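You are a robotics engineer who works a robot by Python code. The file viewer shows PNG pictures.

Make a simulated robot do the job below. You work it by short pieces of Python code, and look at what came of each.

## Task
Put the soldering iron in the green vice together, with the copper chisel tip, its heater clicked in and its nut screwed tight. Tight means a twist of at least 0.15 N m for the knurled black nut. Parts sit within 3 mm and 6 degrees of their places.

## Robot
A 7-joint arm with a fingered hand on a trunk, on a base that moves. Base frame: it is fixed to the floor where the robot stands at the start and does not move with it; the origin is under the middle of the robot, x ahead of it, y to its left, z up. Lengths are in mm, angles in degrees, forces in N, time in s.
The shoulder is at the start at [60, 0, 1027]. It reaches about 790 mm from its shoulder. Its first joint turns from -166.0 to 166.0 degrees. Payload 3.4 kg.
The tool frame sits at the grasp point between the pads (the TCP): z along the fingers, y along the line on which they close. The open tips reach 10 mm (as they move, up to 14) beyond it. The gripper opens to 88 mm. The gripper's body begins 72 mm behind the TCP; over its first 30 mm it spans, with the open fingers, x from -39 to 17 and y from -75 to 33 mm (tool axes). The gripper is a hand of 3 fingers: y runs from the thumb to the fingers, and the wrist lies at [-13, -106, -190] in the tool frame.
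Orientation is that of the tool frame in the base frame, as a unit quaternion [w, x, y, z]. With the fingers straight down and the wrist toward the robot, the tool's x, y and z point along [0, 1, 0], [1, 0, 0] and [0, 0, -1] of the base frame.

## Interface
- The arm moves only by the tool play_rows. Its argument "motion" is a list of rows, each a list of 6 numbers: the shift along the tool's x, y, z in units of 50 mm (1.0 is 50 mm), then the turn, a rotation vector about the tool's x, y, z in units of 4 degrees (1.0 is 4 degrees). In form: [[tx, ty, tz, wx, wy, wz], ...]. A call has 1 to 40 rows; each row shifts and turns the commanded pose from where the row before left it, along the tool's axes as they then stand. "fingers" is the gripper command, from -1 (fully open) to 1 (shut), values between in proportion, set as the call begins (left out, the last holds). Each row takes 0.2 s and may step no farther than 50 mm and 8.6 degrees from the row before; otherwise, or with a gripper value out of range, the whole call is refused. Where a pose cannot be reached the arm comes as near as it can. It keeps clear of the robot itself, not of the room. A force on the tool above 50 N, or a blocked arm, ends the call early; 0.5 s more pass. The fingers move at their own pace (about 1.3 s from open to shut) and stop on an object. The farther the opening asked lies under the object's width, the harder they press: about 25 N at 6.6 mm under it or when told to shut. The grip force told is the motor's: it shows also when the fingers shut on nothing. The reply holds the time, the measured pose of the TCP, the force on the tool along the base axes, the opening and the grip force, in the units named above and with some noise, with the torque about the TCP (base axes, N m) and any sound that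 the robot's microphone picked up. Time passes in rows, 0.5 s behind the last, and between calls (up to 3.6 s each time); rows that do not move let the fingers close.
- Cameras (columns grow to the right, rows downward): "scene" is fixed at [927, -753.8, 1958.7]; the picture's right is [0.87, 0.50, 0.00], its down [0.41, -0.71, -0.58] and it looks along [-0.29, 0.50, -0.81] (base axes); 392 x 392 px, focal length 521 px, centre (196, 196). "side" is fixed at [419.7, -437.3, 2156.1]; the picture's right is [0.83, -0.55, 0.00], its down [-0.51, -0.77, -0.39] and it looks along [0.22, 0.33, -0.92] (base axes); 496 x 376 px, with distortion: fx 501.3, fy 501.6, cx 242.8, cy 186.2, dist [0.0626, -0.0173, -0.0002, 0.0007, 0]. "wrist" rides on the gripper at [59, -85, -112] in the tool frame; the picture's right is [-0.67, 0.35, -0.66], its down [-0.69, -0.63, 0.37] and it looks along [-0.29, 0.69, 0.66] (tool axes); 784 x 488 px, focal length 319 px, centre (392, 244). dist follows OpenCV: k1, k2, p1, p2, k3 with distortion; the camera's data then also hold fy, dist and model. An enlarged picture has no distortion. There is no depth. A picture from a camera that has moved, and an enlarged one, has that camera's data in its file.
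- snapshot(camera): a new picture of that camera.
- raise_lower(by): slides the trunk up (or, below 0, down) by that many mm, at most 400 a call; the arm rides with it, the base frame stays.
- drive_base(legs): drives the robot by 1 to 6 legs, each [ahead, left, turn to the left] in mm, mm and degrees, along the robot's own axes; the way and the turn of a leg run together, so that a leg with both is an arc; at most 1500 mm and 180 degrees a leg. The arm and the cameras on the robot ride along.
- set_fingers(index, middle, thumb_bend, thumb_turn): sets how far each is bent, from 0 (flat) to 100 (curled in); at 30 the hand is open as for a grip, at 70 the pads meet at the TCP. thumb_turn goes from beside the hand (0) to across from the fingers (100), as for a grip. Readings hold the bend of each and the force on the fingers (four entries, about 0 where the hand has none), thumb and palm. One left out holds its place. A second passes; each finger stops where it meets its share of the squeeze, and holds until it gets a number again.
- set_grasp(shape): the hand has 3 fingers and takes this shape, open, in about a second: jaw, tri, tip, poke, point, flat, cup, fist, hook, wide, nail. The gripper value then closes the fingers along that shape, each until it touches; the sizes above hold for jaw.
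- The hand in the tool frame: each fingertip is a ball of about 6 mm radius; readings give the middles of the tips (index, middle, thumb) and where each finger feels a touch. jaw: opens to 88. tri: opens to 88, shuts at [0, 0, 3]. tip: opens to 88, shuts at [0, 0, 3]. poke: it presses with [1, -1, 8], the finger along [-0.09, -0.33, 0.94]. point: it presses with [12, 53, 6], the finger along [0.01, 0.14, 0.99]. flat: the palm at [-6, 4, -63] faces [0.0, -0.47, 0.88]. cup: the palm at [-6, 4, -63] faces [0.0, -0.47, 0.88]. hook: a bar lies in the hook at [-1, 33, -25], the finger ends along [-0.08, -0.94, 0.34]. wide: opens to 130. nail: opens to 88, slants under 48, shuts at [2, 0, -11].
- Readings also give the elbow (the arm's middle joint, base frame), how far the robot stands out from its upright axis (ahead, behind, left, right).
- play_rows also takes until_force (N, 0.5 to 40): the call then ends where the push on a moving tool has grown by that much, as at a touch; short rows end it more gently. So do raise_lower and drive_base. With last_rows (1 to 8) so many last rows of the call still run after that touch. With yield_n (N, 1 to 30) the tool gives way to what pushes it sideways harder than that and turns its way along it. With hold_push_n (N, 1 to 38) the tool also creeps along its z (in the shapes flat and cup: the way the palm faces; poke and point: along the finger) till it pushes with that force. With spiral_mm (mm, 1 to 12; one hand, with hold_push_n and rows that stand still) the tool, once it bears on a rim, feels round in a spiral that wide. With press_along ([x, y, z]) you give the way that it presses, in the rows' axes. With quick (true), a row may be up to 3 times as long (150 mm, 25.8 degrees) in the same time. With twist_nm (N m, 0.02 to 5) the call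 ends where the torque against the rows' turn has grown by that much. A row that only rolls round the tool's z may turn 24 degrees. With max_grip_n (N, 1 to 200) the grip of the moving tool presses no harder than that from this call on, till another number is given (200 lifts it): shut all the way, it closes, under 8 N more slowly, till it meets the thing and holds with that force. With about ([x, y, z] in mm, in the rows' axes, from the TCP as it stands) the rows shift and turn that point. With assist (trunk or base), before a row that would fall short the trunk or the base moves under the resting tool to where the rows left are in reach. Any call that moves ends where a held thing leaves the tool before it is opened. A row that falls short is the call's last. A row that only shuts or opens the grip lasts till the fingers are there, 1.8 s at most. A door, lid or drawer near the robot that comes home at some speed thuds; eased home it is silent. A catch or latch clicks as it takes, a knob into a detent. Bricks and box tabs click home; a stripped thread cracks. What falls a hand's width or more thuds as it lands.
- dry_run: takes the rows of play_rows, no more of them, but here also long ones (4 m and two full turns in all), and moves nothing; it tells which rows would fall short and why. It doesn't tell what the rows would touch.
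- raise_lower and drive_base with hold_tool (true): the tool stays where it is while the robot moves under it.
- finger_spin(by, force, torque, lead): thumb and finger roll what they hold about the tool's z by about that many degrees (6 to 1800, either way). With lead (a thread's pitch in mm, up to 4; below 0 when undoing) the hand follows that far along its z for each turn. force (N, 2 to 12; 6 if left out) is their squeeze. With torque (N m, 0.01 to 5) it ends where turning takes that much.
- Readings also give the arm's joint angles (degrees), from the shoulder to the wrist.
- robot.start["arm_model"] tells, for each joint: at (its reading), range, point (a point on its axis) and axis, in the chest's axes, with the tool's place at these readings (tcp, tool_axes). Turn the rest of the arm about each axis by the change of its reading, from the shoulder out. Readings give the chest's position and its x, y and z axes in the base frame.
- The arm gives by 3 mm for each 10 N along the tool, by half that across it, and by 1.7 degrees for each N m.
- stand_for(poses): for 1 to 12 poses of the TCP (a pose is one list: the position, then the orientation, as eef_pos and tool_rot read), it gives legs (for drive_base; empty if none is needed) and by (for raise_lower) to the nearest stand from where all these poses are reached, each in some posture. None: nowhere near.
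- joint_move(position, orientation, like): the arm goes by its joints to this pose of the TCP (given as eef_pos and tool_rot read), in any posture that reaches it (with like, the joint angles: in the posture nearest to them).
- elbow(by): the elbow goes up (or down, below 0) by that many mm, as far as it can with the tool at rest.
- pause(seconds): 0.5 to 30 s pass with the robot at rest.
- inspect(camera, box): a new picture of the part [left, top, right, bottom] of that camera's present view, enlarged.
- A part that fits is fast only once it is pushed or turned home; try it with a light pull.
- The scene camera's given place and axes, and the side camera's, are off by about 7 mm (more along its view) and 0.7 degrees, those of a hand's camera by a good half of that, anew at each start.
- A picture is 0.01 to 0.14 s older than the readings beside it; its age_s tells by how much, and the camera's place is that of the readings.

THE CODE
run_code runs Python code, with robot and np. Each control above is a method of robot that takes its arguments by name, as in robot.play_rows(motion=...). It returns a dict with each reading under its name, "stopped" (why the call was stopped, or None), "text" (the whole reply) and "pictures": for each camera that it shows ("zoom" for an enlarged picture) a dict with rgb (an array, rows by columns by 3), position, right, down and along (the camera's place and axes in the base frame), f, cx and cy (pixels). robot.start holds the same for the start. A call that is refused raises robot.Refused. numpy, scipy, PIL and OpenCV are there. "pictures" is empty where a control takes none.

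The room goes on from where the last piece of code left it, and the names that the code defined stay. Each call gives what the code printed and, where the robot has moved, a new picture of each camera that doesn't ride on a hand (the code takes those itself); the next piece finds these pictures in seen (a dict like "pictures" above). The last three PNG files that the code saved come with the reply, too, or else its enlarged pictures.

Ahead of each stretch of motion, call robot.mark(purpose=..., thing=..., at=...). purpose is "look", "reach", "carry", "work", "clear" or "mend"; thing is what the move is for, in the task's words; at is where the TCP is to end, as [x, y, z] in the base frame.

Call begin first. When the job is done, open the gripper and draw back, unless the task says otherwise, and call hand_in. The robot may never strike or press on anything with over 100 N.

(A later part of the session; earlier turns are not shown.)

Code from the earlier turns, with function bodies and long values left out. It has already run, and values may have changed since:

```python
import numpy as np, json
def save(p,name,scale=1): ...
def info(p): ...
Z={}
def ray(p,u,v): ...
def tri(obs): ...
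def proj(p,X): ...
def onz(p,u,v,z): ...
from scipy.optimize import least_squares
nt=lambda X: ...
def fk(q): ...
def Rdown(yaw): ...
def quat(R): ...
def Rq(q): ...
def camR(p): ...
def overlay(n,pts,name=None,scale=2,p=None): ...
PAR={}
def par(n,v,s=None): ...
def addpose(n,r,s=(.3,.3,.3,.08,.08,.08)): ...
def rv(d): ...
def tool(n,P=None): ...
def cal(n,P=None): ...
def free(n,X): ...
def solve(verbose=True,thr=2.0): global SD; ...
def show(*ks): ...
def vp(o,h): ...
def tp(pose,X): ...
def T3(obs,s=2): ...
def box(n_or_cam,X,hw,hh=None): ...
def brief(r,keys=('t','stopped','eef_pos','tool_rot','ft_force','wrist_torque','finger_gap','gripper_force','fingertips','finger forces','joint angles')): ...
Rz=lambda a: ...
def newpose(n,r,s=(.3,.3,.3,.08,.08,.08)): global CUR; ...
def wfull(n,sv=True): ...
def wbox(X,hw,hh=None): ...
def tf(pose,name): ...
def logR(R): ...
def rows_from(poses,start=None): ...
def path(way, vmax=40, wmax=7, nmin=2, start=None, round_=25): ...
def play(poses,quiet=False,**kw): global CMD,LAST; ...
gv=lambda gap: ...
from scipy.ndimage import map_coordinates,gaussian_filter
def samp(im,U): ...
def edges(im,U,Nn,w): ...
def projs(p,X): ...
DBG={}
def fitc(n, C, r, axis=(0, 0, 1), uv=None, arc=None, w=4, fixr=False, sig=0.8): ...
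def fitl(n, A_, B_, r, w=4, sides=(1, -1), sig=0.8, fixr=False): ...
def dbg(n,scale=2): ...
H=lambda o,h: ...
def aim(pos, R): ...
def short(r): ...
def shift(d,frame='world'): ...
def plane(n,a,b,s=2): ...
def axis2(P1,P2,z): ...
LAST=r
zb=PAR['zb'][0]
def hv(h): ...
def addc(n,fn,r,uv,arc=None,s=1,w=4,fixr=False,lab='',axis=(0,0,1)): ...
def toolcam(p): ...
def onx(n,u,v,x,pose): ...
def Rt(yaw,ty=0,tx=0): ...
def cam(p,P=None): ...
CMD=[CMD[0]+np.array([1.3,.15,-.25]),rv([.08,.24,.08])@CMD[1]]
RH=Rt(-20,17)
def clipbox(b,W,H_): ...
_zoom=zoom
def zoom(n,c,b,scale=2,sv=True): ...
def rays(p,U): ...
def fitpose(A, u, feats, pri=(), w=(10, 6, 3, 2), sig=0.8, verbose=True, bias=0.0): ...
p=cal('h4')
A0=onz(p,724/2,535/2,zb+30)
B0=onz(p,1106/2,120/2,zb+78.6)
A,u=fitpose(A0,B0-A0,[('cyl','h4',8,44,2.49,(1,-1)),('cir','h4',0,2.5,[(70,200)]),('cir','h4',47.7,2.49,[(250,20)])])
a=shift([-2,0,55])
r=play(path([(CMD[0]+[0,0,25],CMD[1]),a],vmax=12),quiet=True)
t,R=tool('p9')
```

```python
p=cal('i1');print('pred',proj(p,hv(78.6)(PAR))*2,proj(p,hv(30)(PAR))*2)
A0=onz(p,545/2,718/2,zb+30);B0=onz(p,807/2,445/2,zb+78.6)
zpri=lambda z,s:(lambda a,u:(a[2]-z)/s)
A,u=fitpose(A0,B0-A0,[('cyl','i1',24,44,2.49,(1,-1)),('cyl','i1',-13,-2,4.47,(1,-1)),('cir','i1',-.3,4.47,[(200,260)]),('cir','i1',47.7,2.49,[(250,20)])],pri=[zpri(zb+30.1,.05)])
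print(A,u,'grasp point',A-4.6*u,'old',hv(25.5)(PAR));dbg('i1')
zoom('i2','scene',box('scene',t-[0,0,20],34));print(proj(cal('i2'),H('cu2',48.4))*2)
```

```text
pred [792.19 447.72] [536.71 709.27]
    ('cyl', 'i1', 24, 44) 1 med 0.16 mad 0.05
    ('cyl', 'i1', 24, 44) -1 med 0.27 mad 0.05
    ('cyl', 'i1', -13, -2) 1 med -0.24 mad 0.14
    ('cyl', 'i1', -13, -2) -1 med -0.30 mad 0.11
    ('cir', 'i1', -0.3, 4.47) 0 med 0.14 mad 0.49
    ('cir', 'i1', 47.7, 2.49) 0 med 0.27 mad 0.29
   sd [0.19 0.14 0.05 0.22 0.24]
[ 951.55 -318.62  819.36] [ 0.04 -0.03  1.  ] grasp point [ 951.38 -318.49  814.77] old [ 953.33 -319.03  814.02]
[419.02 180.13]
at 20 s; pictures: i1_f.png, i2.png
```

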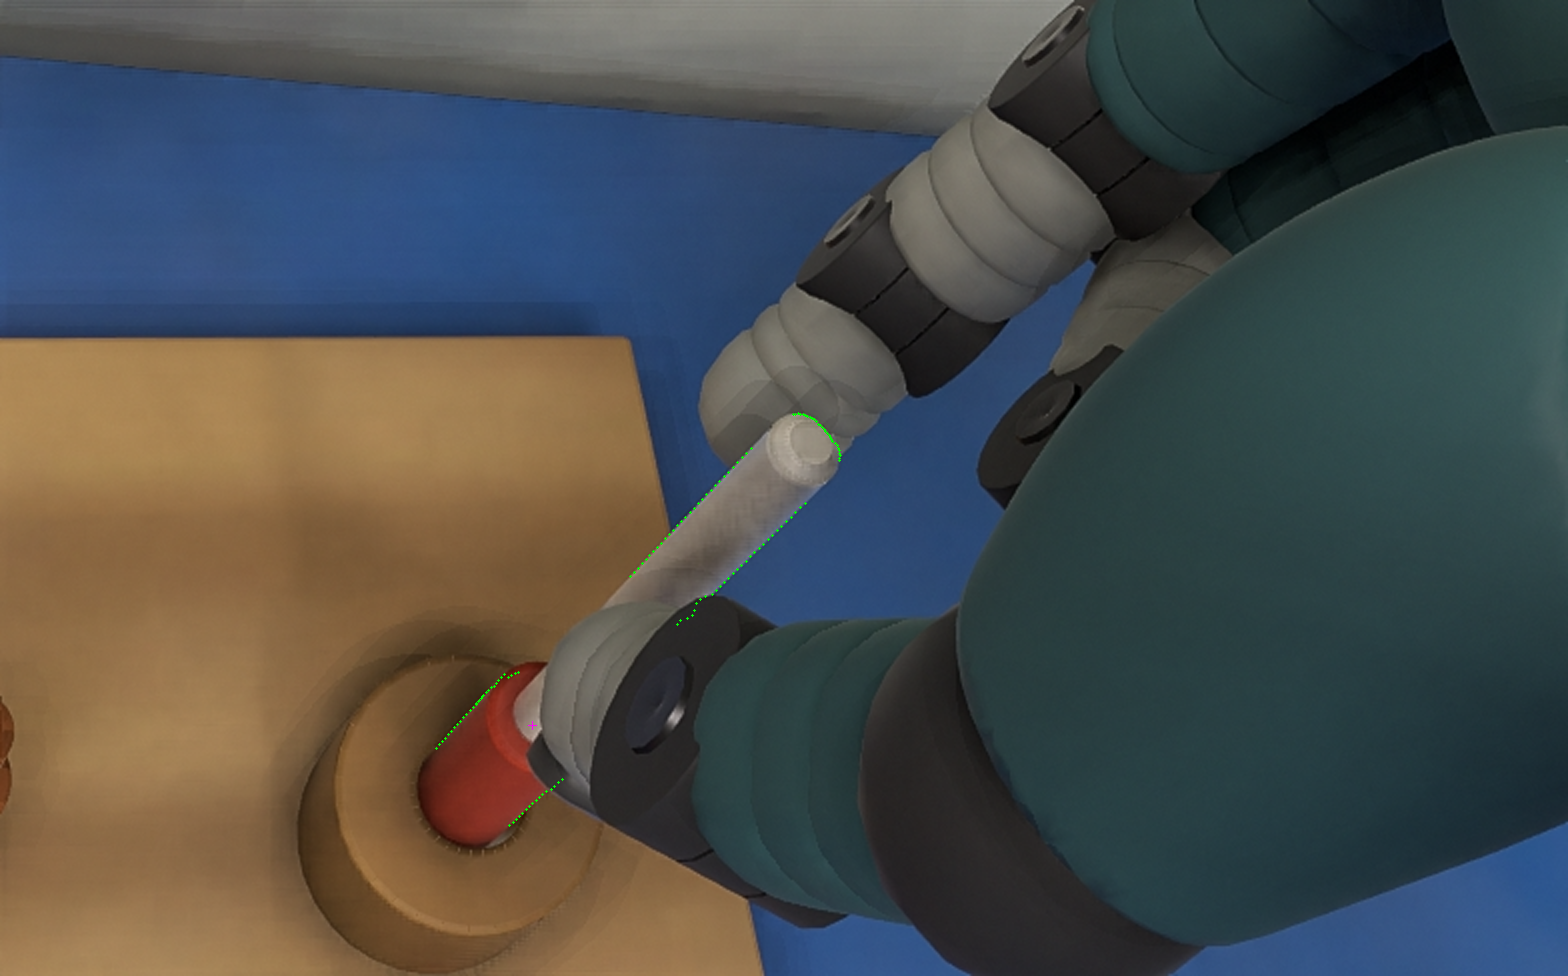

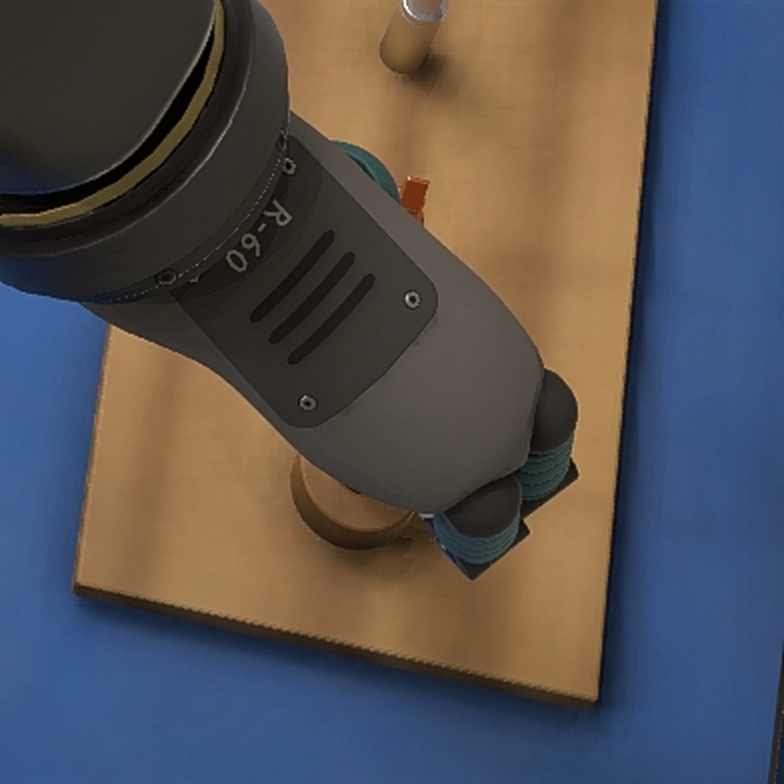

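```python
GP=np.array([951.7,-318.7,zb+25.3])
g=GP-RH@[0.2,-.6,2.3];print(g)
robot.mark(purpose='mend',thing='heater',at=[float(x) for x in g])
way=path([(g,RH)],vmax=9);way+=[way[-1]]
r=play(way,quiet=True,fingers=gv(22));short(r)
newpose('p10',r);wfull('wf_p10',False);t,R=tool('p10')
zoom('j1','wrist',wbox(t+[0,0,8],110))
A,u=fitpose(A,u,[('cyl','j1',8,44,2.49,(1,-1)),('cyl','j1',-11,-2,4.47,(1,-1)),('cir','j1',0,2.5,[(70,200)]),('cir','j1',47.7,2.49,[(250,20)])],pri=[zpri(zb+30.1,.05)])
print(A,u,'in tool',R.T@(A-4.8*u-t));dbg('j1')
```

```text
[ 951.97 -319.72  816.7 ]
  err to aim [-0.77 -1.28 -0.6 ] [ 0.18 -0.01 -0.01]
t=22.1; eef_pos=[951.2, -321.0, 816.1]; ft_force=[-0.2, -0.5, 0.2]; wrist_torque=[-0.03, 0.03, -0.02]; finger_gap=21.8; gripper_force=0.1; fingertips=[[0.3, 17.1, 2.4], [-7.1, -3.8, -40.1], [0.3, -17.3, 2.2]]; finger forces=[0.0, 0.0, 0.0, 0.0, 0.0, 0.0]; bend=[59.0, 93.0, 60.0, 100.0] | stopped: None
    ('cyl', 'j1', 8, 44) 1 med 0.11 mad 0.03
    ('cyl', 'j1', 8, 44) -1 med 0.28 mad 0.10
    ('cyl', 'j1', -11, -2) 1 med 0.42 mad 0.05
    ('cyl', 'j1', -11, -2) -1 med 0.12 mad 0.09
    ('cir', 'j1', 0, 2.5) 0 med -0.03 mad 0.38
    ('cir', 'j1', 47.7, 2.49) 0 med -0.13 mad 0.27
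   sd [0.05 0.04 0.05 0.08 0.09]
[ 951.7  -320.02  819.37] [ 0.02 -0.01  1.  ] in tool [0.62 0.03 1.79]
at 22 s; pictures: scene, side, j1.png, j1_f.png
```

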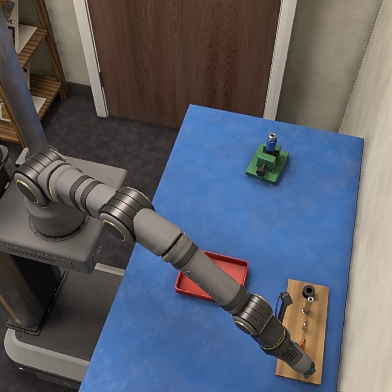

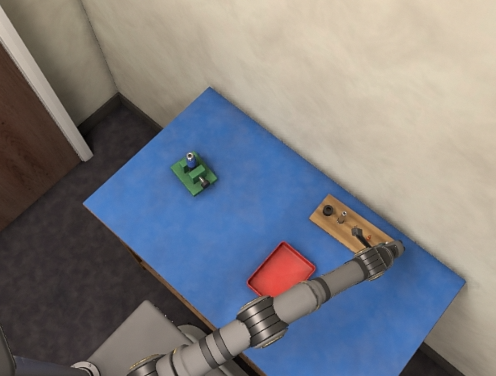

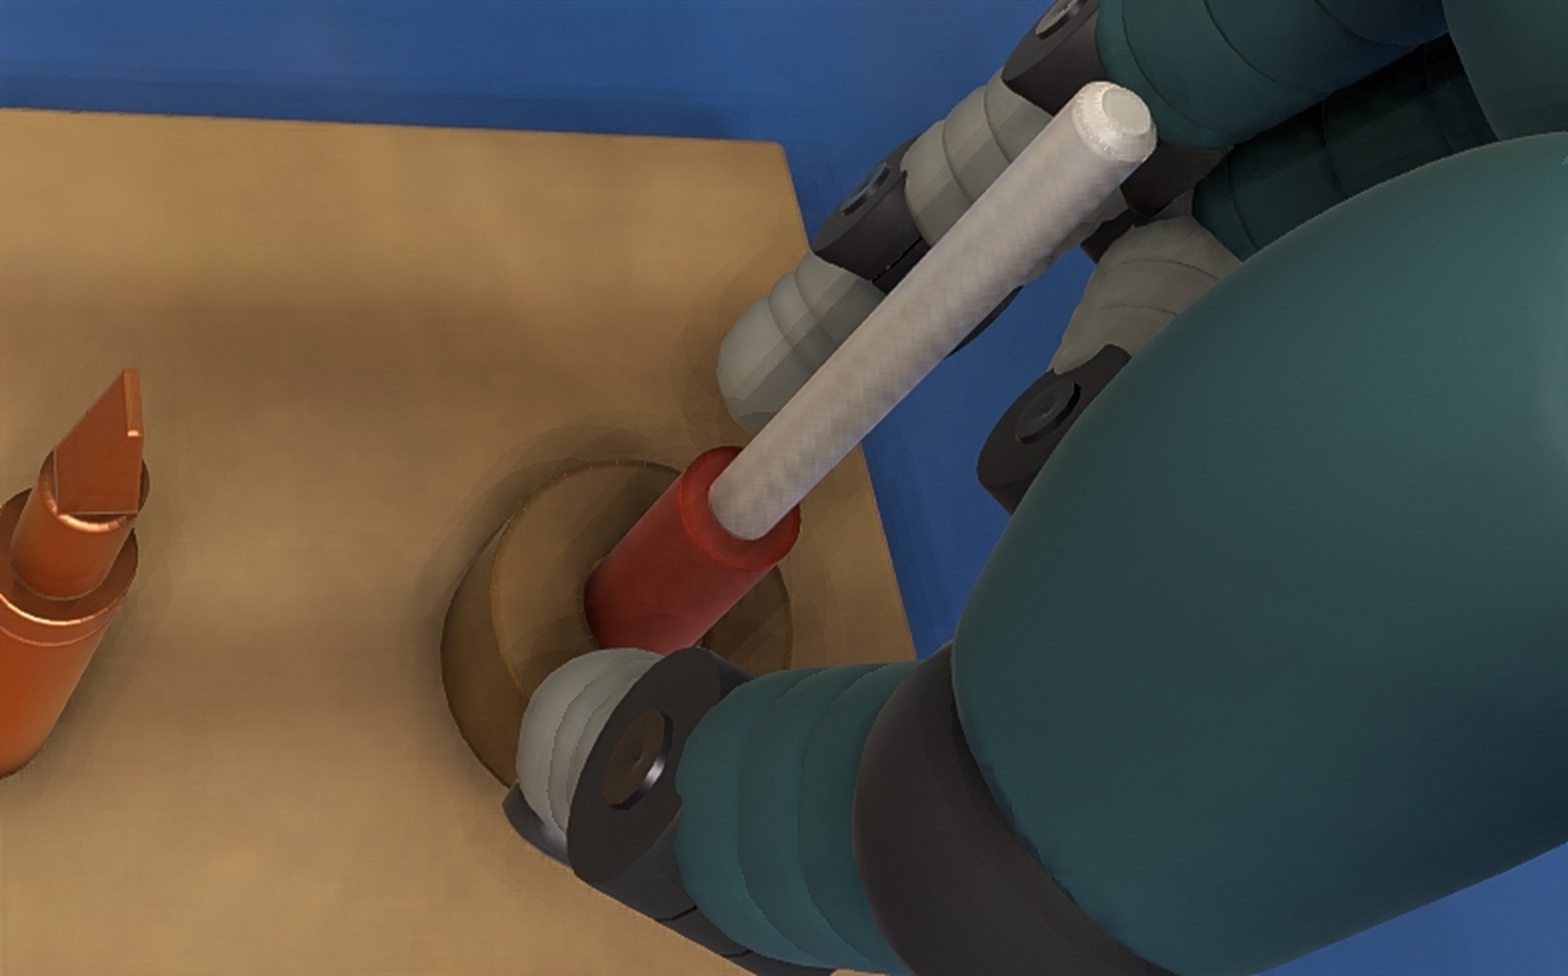

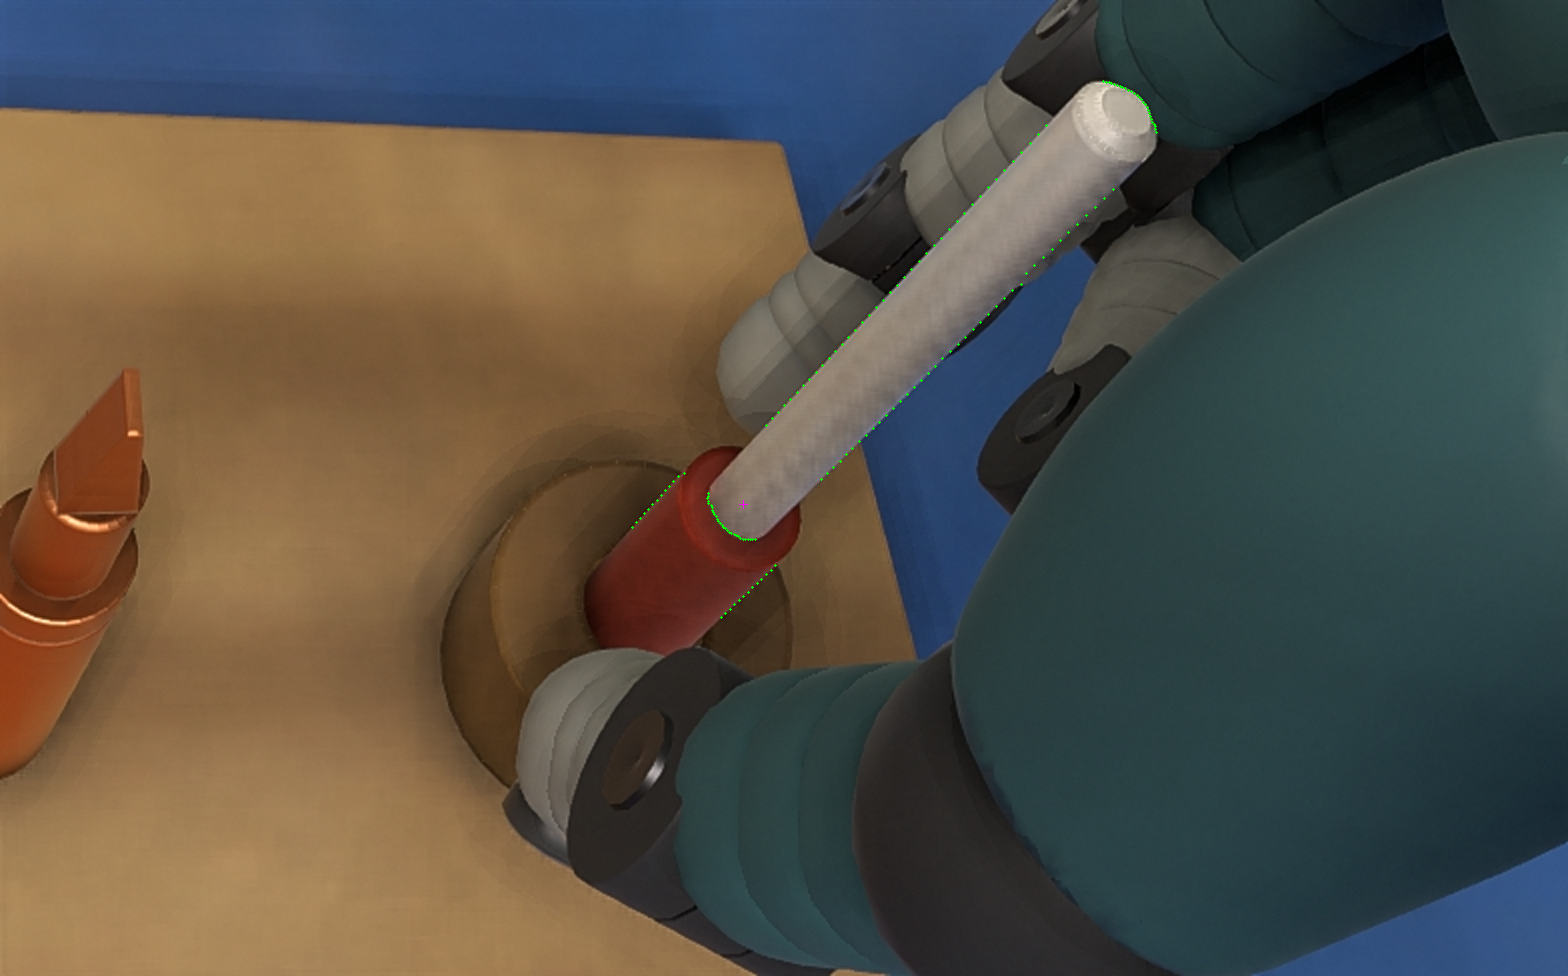

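```python
r=play([tuple(CMD)]*5,quiet=True,fingers=1,max_grip_n=10);short(r)
newpose('p11',r);wfull('wf_p11',False);t,R=tool('p11')
zoom('j2','wrist',wbox(t+[0,0,8],110))
```

```text
err to aim [-0.37 -0.98 -0.9 ] [ 0.15 -0.16 -0.03]
t=24.3; eef_pos=[951.6, -320.7, 815.8]; ft_force=[0.6, -0.3, -0.3]; wrist_torque=[0.0, -0.01, -0.01]; finger_gap=4.3; gripper_force=10.2; fingertips=[[0.7, 6.7, 3.3], [-6.9, -2.6, -48.6], [0.2, -9.0, 3.0]]; finger forces=[9.6, 0.0, 0.1, 0.1, 9.2, 0.0]; bend=[68.0, 100.0, 67.0, 100.0] | stopped: None
   > mean force: [0.49, -0.27, 0.22]
   > touch: [[1.2, 2.8, 4.3], -, [0.1, -5.1, 2.2]]
at 24 s; pictures: scene, side, j2.png
```

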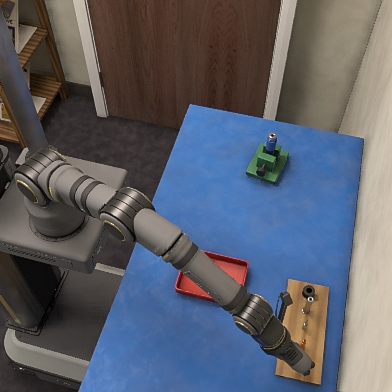

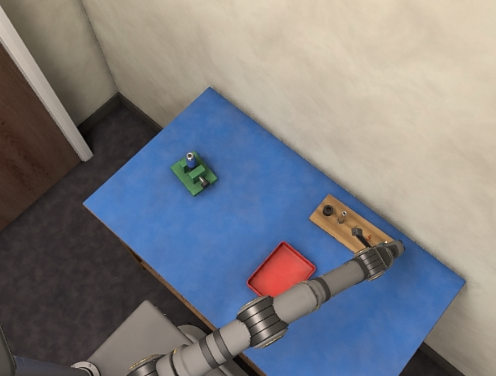

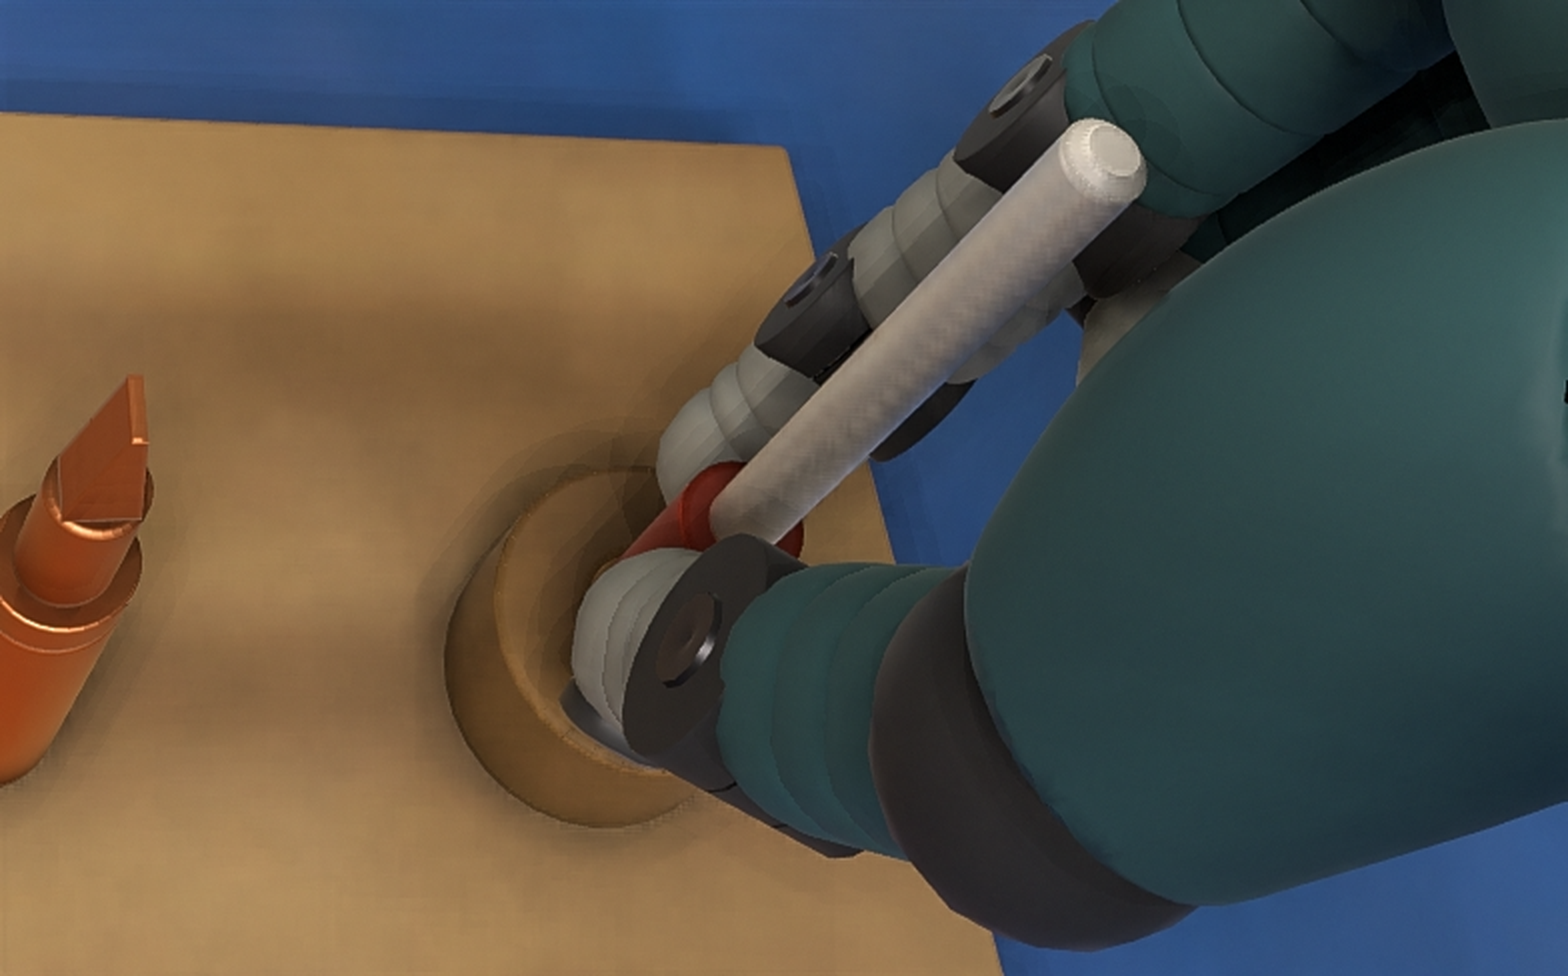

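```python
robot.mark(purpose='carry',thing='heater',at=[641,171,950])
a=shift([-8,0,70]);r=play(path([(CMD[0]+[0,0,30],CMD[1]),a],vmax=14,round_=8),quiet=True);short(r)
newpose('p12',r);t,R=tool('p12');wfull('wf_p12',False);zoom('j3','wrist',wbox(t+[0,0,8],110))
```

```text
err to aim [ 0.03 -0.68 -2.4 ] [ 0.16 -0.15 -0.12]
t=26.2; eef_pos=[944.0, -320.4, 884.3]; ft_force=[0.2, -0.1, -0.3]; wrist_torque=[-0.04, 0.0, 0.0]; finger_gap=4.2; gripper_force=9.6; fingertips=[[1.2, 6.6, 4.0], [-7.9, -2.2, -48.6], [0.2, -9.0, 3.0]]; finger forces=[9.1, 0.0, 0.1, 0.0, 9.2, 0.0]; bend=[68.0, 100.0, 67.0, 100.0] | stopped: None
   > touch: [[0.5, 4.2, 3.8], -, [-0.1, -6.4, 1.6]]
at 26 s; pictures: scene, side, j3.png
```

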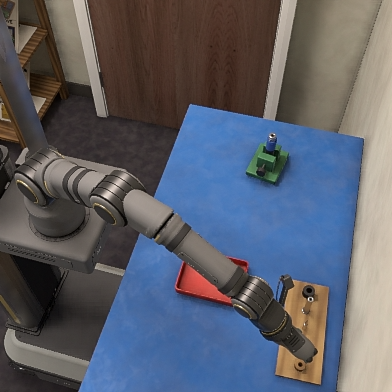

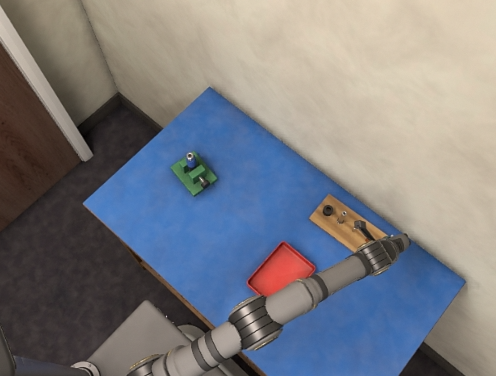

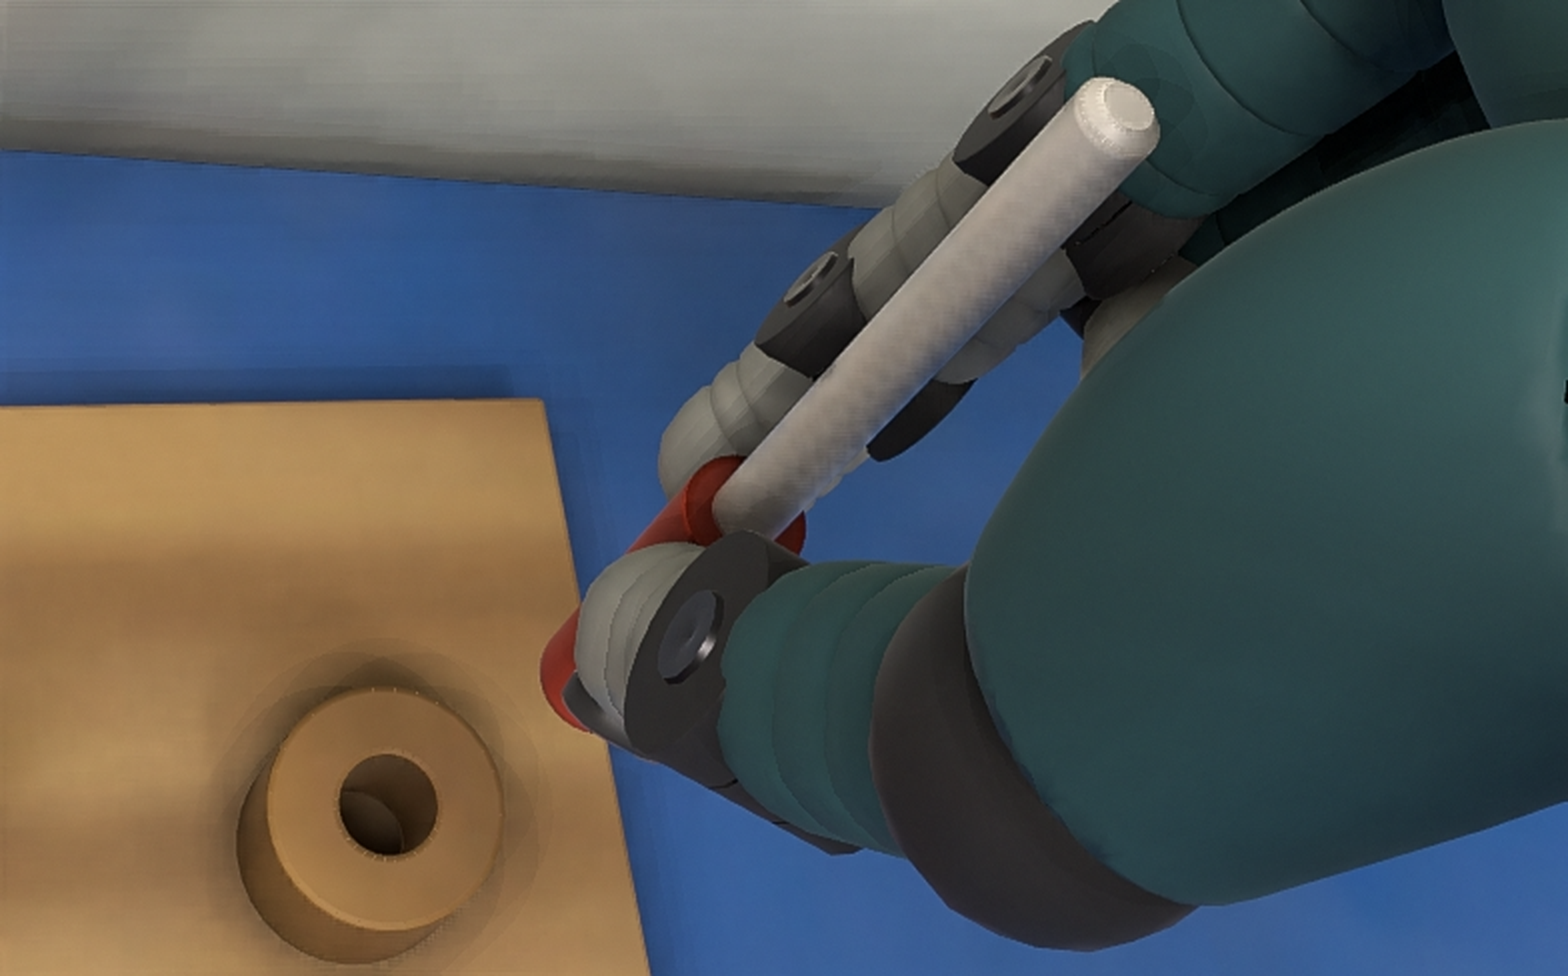

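```python
def tipline(r,t,R,h,s=.35):
    a=np.array(r['fingertips'][0]);b=np.array(r['fingertips'][2]);m=t+R@((a+b)/2+[0,.1,0])
    return lambda A,u:np.cross(m-A,u)/s
p=cal('j3');A0=t+R@[2.3,-1.1,-2.2];B0=onz(p,1122/2,108/2,A0[2]+48.5)
A,u=fitpose(A0,B0-A0,[('cyl','j3',8,44,2.5,(1,-1)),('cyl','j3',-9,-2,4.5,(1,)),('cir','j3',0,2.5,[(130,200)]),('cir','j3',47.7,2.5,[(250,20)]),('cir','j3',-29.5,4.5,[(100,210)])],pri=[tipline(LAST,t,R,0)],w=(12,8,4,2))
print(A,u,'in tool',R.T@(A-t),R.T@u,'bottom',R.T@(A-30*u-t));dbg('j3')
```

```text
('cyl', 'j3', 8, 44) 1 med 0.06 mad 0.12
    ('cyl', 'j3', 8, 44) -1 med -0.02 mad 0.19
    ('cyl', 'j3', -9, -2) 1 med -0.18 mad 0.14
    ('cir', 'j3', 0, 2.5) 0 med -0.12 mad 0.54
    ('cir', 'j3', 47.7, 2.5) 0 med -0.10 mad 0.52
    ('cir', 'j3', -29.5, 4.5) 0 med -0.03 mad 0.69
   sd [0.27 0.19 0.44 0.18 0.2 ]
[ 941.89 -318.51  888.87] [ 0.06 -0.02  1.  ] in tool [ 2.36 -2.63 -4.06] [ 0.3   0.06 -0.95] bottom [-6.56 -4.53 24.52]
at 26 s; pictures: j3_f.png
```

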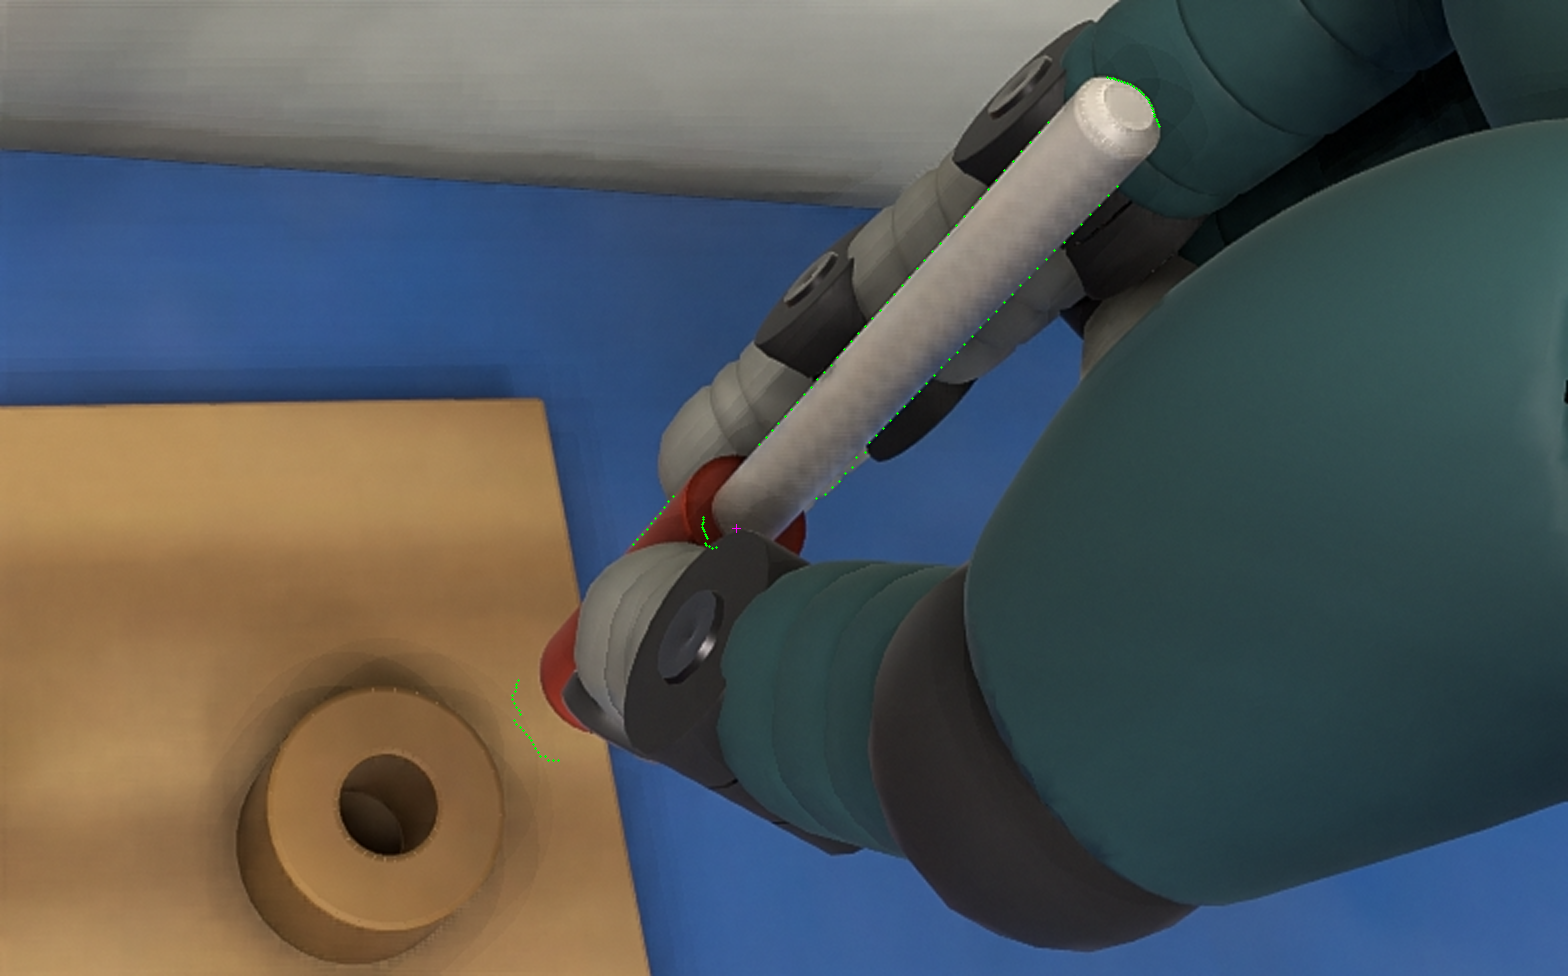

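```python
A0=onz(p,748/2,514/2,t[2]+2.5);B0=onz(p,1122/2,108/2,A0[2]+48.5)
A,u=fitpose(A0,B0-A0,[('cyl','j3',8,44,2.5,(1,-1)),('cyl','j3',-9,-2,4.5,(1,)),('cir','j3',0,2.5,[(130,200)]),('cir','j3',47.7,2.5,[(250,20)]),('cir','j3',-.4,4.5,[(215,260),(10,45)])],pri=[tipline(LAST,t,R,0)],w=(5,4,3,2))
print(A,u,'in tool',R.T@(A-t),R.T@u,'bottom',R.T@(A-30*u-t))
c,rr,e=fitc('j3',A-25*u,4.5,axis=u,uv=(590/2,678/2),arc=[(100,210)],fixr=True);print(c*2,[ (h,proj(p,A+h*u)*2) for h in(-22,-24,-26,-28,-30)])
dbg('j3')
zoom('j4','wrist',[325,290,405,340])
```

```text
('cyl', 'j3', 8, 44) 1 med 0.02 mad 0.06
    ('cyl', 'j3', 8, 44) -1 med 0.00 mad 0.09
    ('cyl', 'j3', -9, -2) 1 med -0.33 mad 0.18
    ('cir', 'j3', 0, 2.5) 0 med 0.28 mad 0.27
    ('cir', 'j3', 47.7, 2.5) 0 med -0.14 mad 0.40
    ('cir', 'j3', -0.4, 4.5) 0 med -0.04 mad 0.24
   sd [0.29 0.2  0.49 0.21 0.24]
[ 942.82 -319.06  889.34] [0.03 0.   1.  ] in tool [ 2.3  -1.57 -4.56] [ 0.3   0.03 -0.95] bottom [-6.84 -2.33 24.  ]
[596.96 676.94] [(-22, array([626.  , 645.22])), (-24, array([616.04, 655.92])), (-26, array([606.25, 666.45])), (-28, array([596.61, 676.8 ])), (-30, array([587.13, 686.98]))]
at 26 s; pictures: j3_f.png, j4.png
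```

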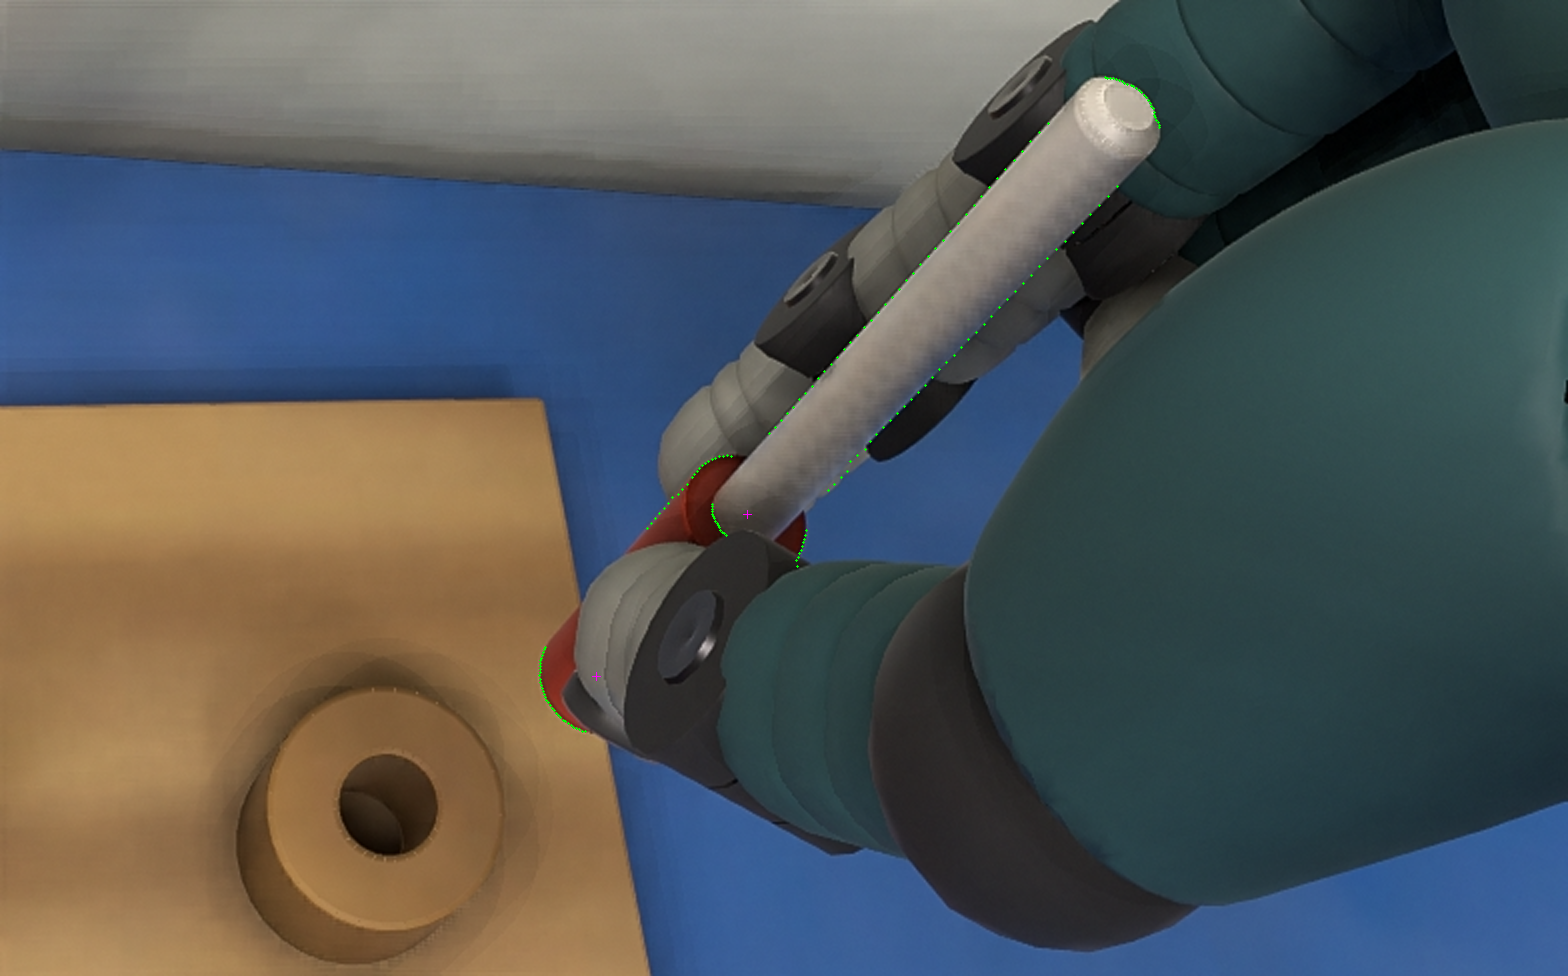

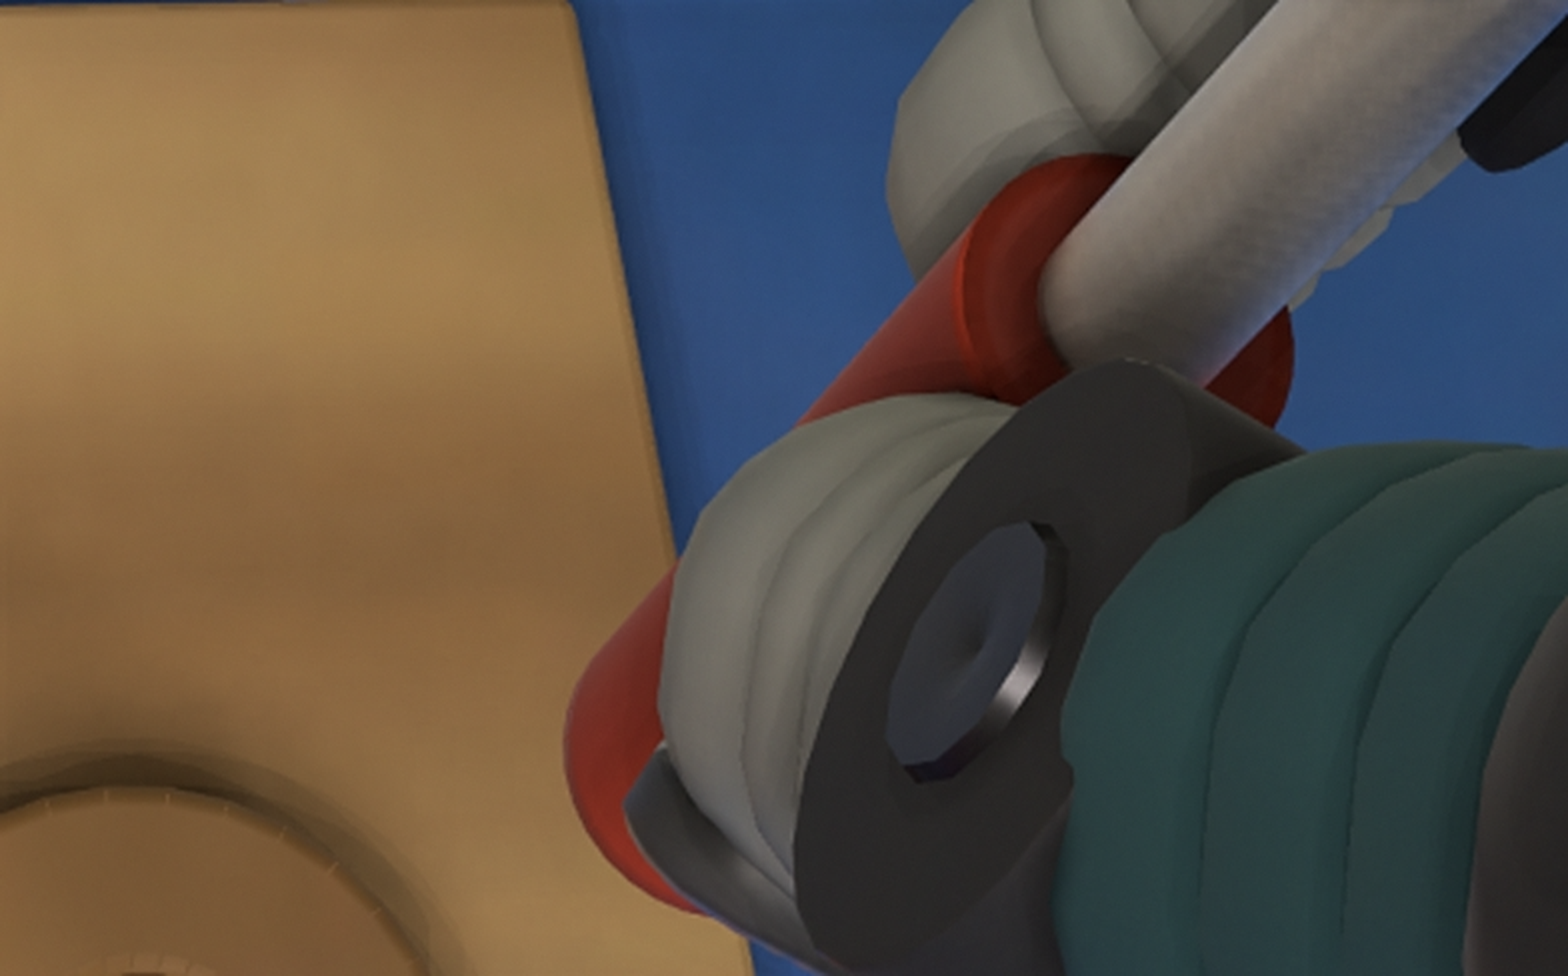

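```python
AH=R.T@(A-t);UH=R.T@u
def upright(Rn,uh):
    v=Rn@uh;ax=np.cross(v,[0,0,1]);s=np.linalg.norm(ax);return (rv(np.degrees(np.arcsin(s))*ax/s)@Rn) if s>1e-9 else Rn
RV=upright(Rt(20,17),UH)
SK=PAR['sock'].copy()
g=SK+[0,0,25]-RV@(AH-30*UH);print(g)
mid=(np.array([850,-150,960]),Rt(-4,17))
way=path([mid,(g+[12,-20,12],RV),(g,RV)],vmax=38,round_=30);way+=[way[-1]];print(len(way))
d=robot.dry_run(motion=rows_from(way+path([(g-[0,0,42],RV)],start=way[-1])));print(d['text'])
if 'every row is in reach' in d['text']:
    robot.mark(purpose='carry',thing='heater',at=[float(x) for x in g-[0,0,41]])
    r=play(way,quiet=True);short(r);print(r['joint angles'])
    newpose('p13',r);t,R=tool('p13');wfull('wf_p13',False);zoom('l1','wrist',wbox(t+[0,0,-5],125));zoom('l2','scene',box('scene',SK+[0,0,30],24))
```

```text
[643.43 170.48 963.2 ]
23
every row is in reach
fingertips at the last pose, as now bent (base frame): [[650.0, 176.0, 915.0], [648.0, 150.0, 963.0], [635.0, 169.0, 917.0]]
  err to aim [-1.33  2.82 -3.2 ] [ 0.18 -0.54 -0.26]
t=31.8; eef_pos=[642.1, 173.3, 960.0]; ft_force=[1.4, -0.2, -0.1]; wrist_torque=[-0.01, -0.01, -0.02]; finger_gap=5.1; gripper_force=4.5; fingertips=[[2.7, 6.0, 4.2], [-7.1, -0.3, -49.7], [-0.1, -10.2, 1.9]]; finger forces=[8.0, 0.1, 0.0, 0.0, 7.3, 0.0]; bend=[70.0, 100.0, 67.0, 100.0] | stopped: None
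   > touch: [[2.5, 2.8, 2.8], -, [0.0, -4.1, 3.3]]
[-40.0, 31.9, -2.0, 82.3, -16.9, 25.3, 51.8]
at 32 s; pictures: scene, side, l1.png, l2.png
```

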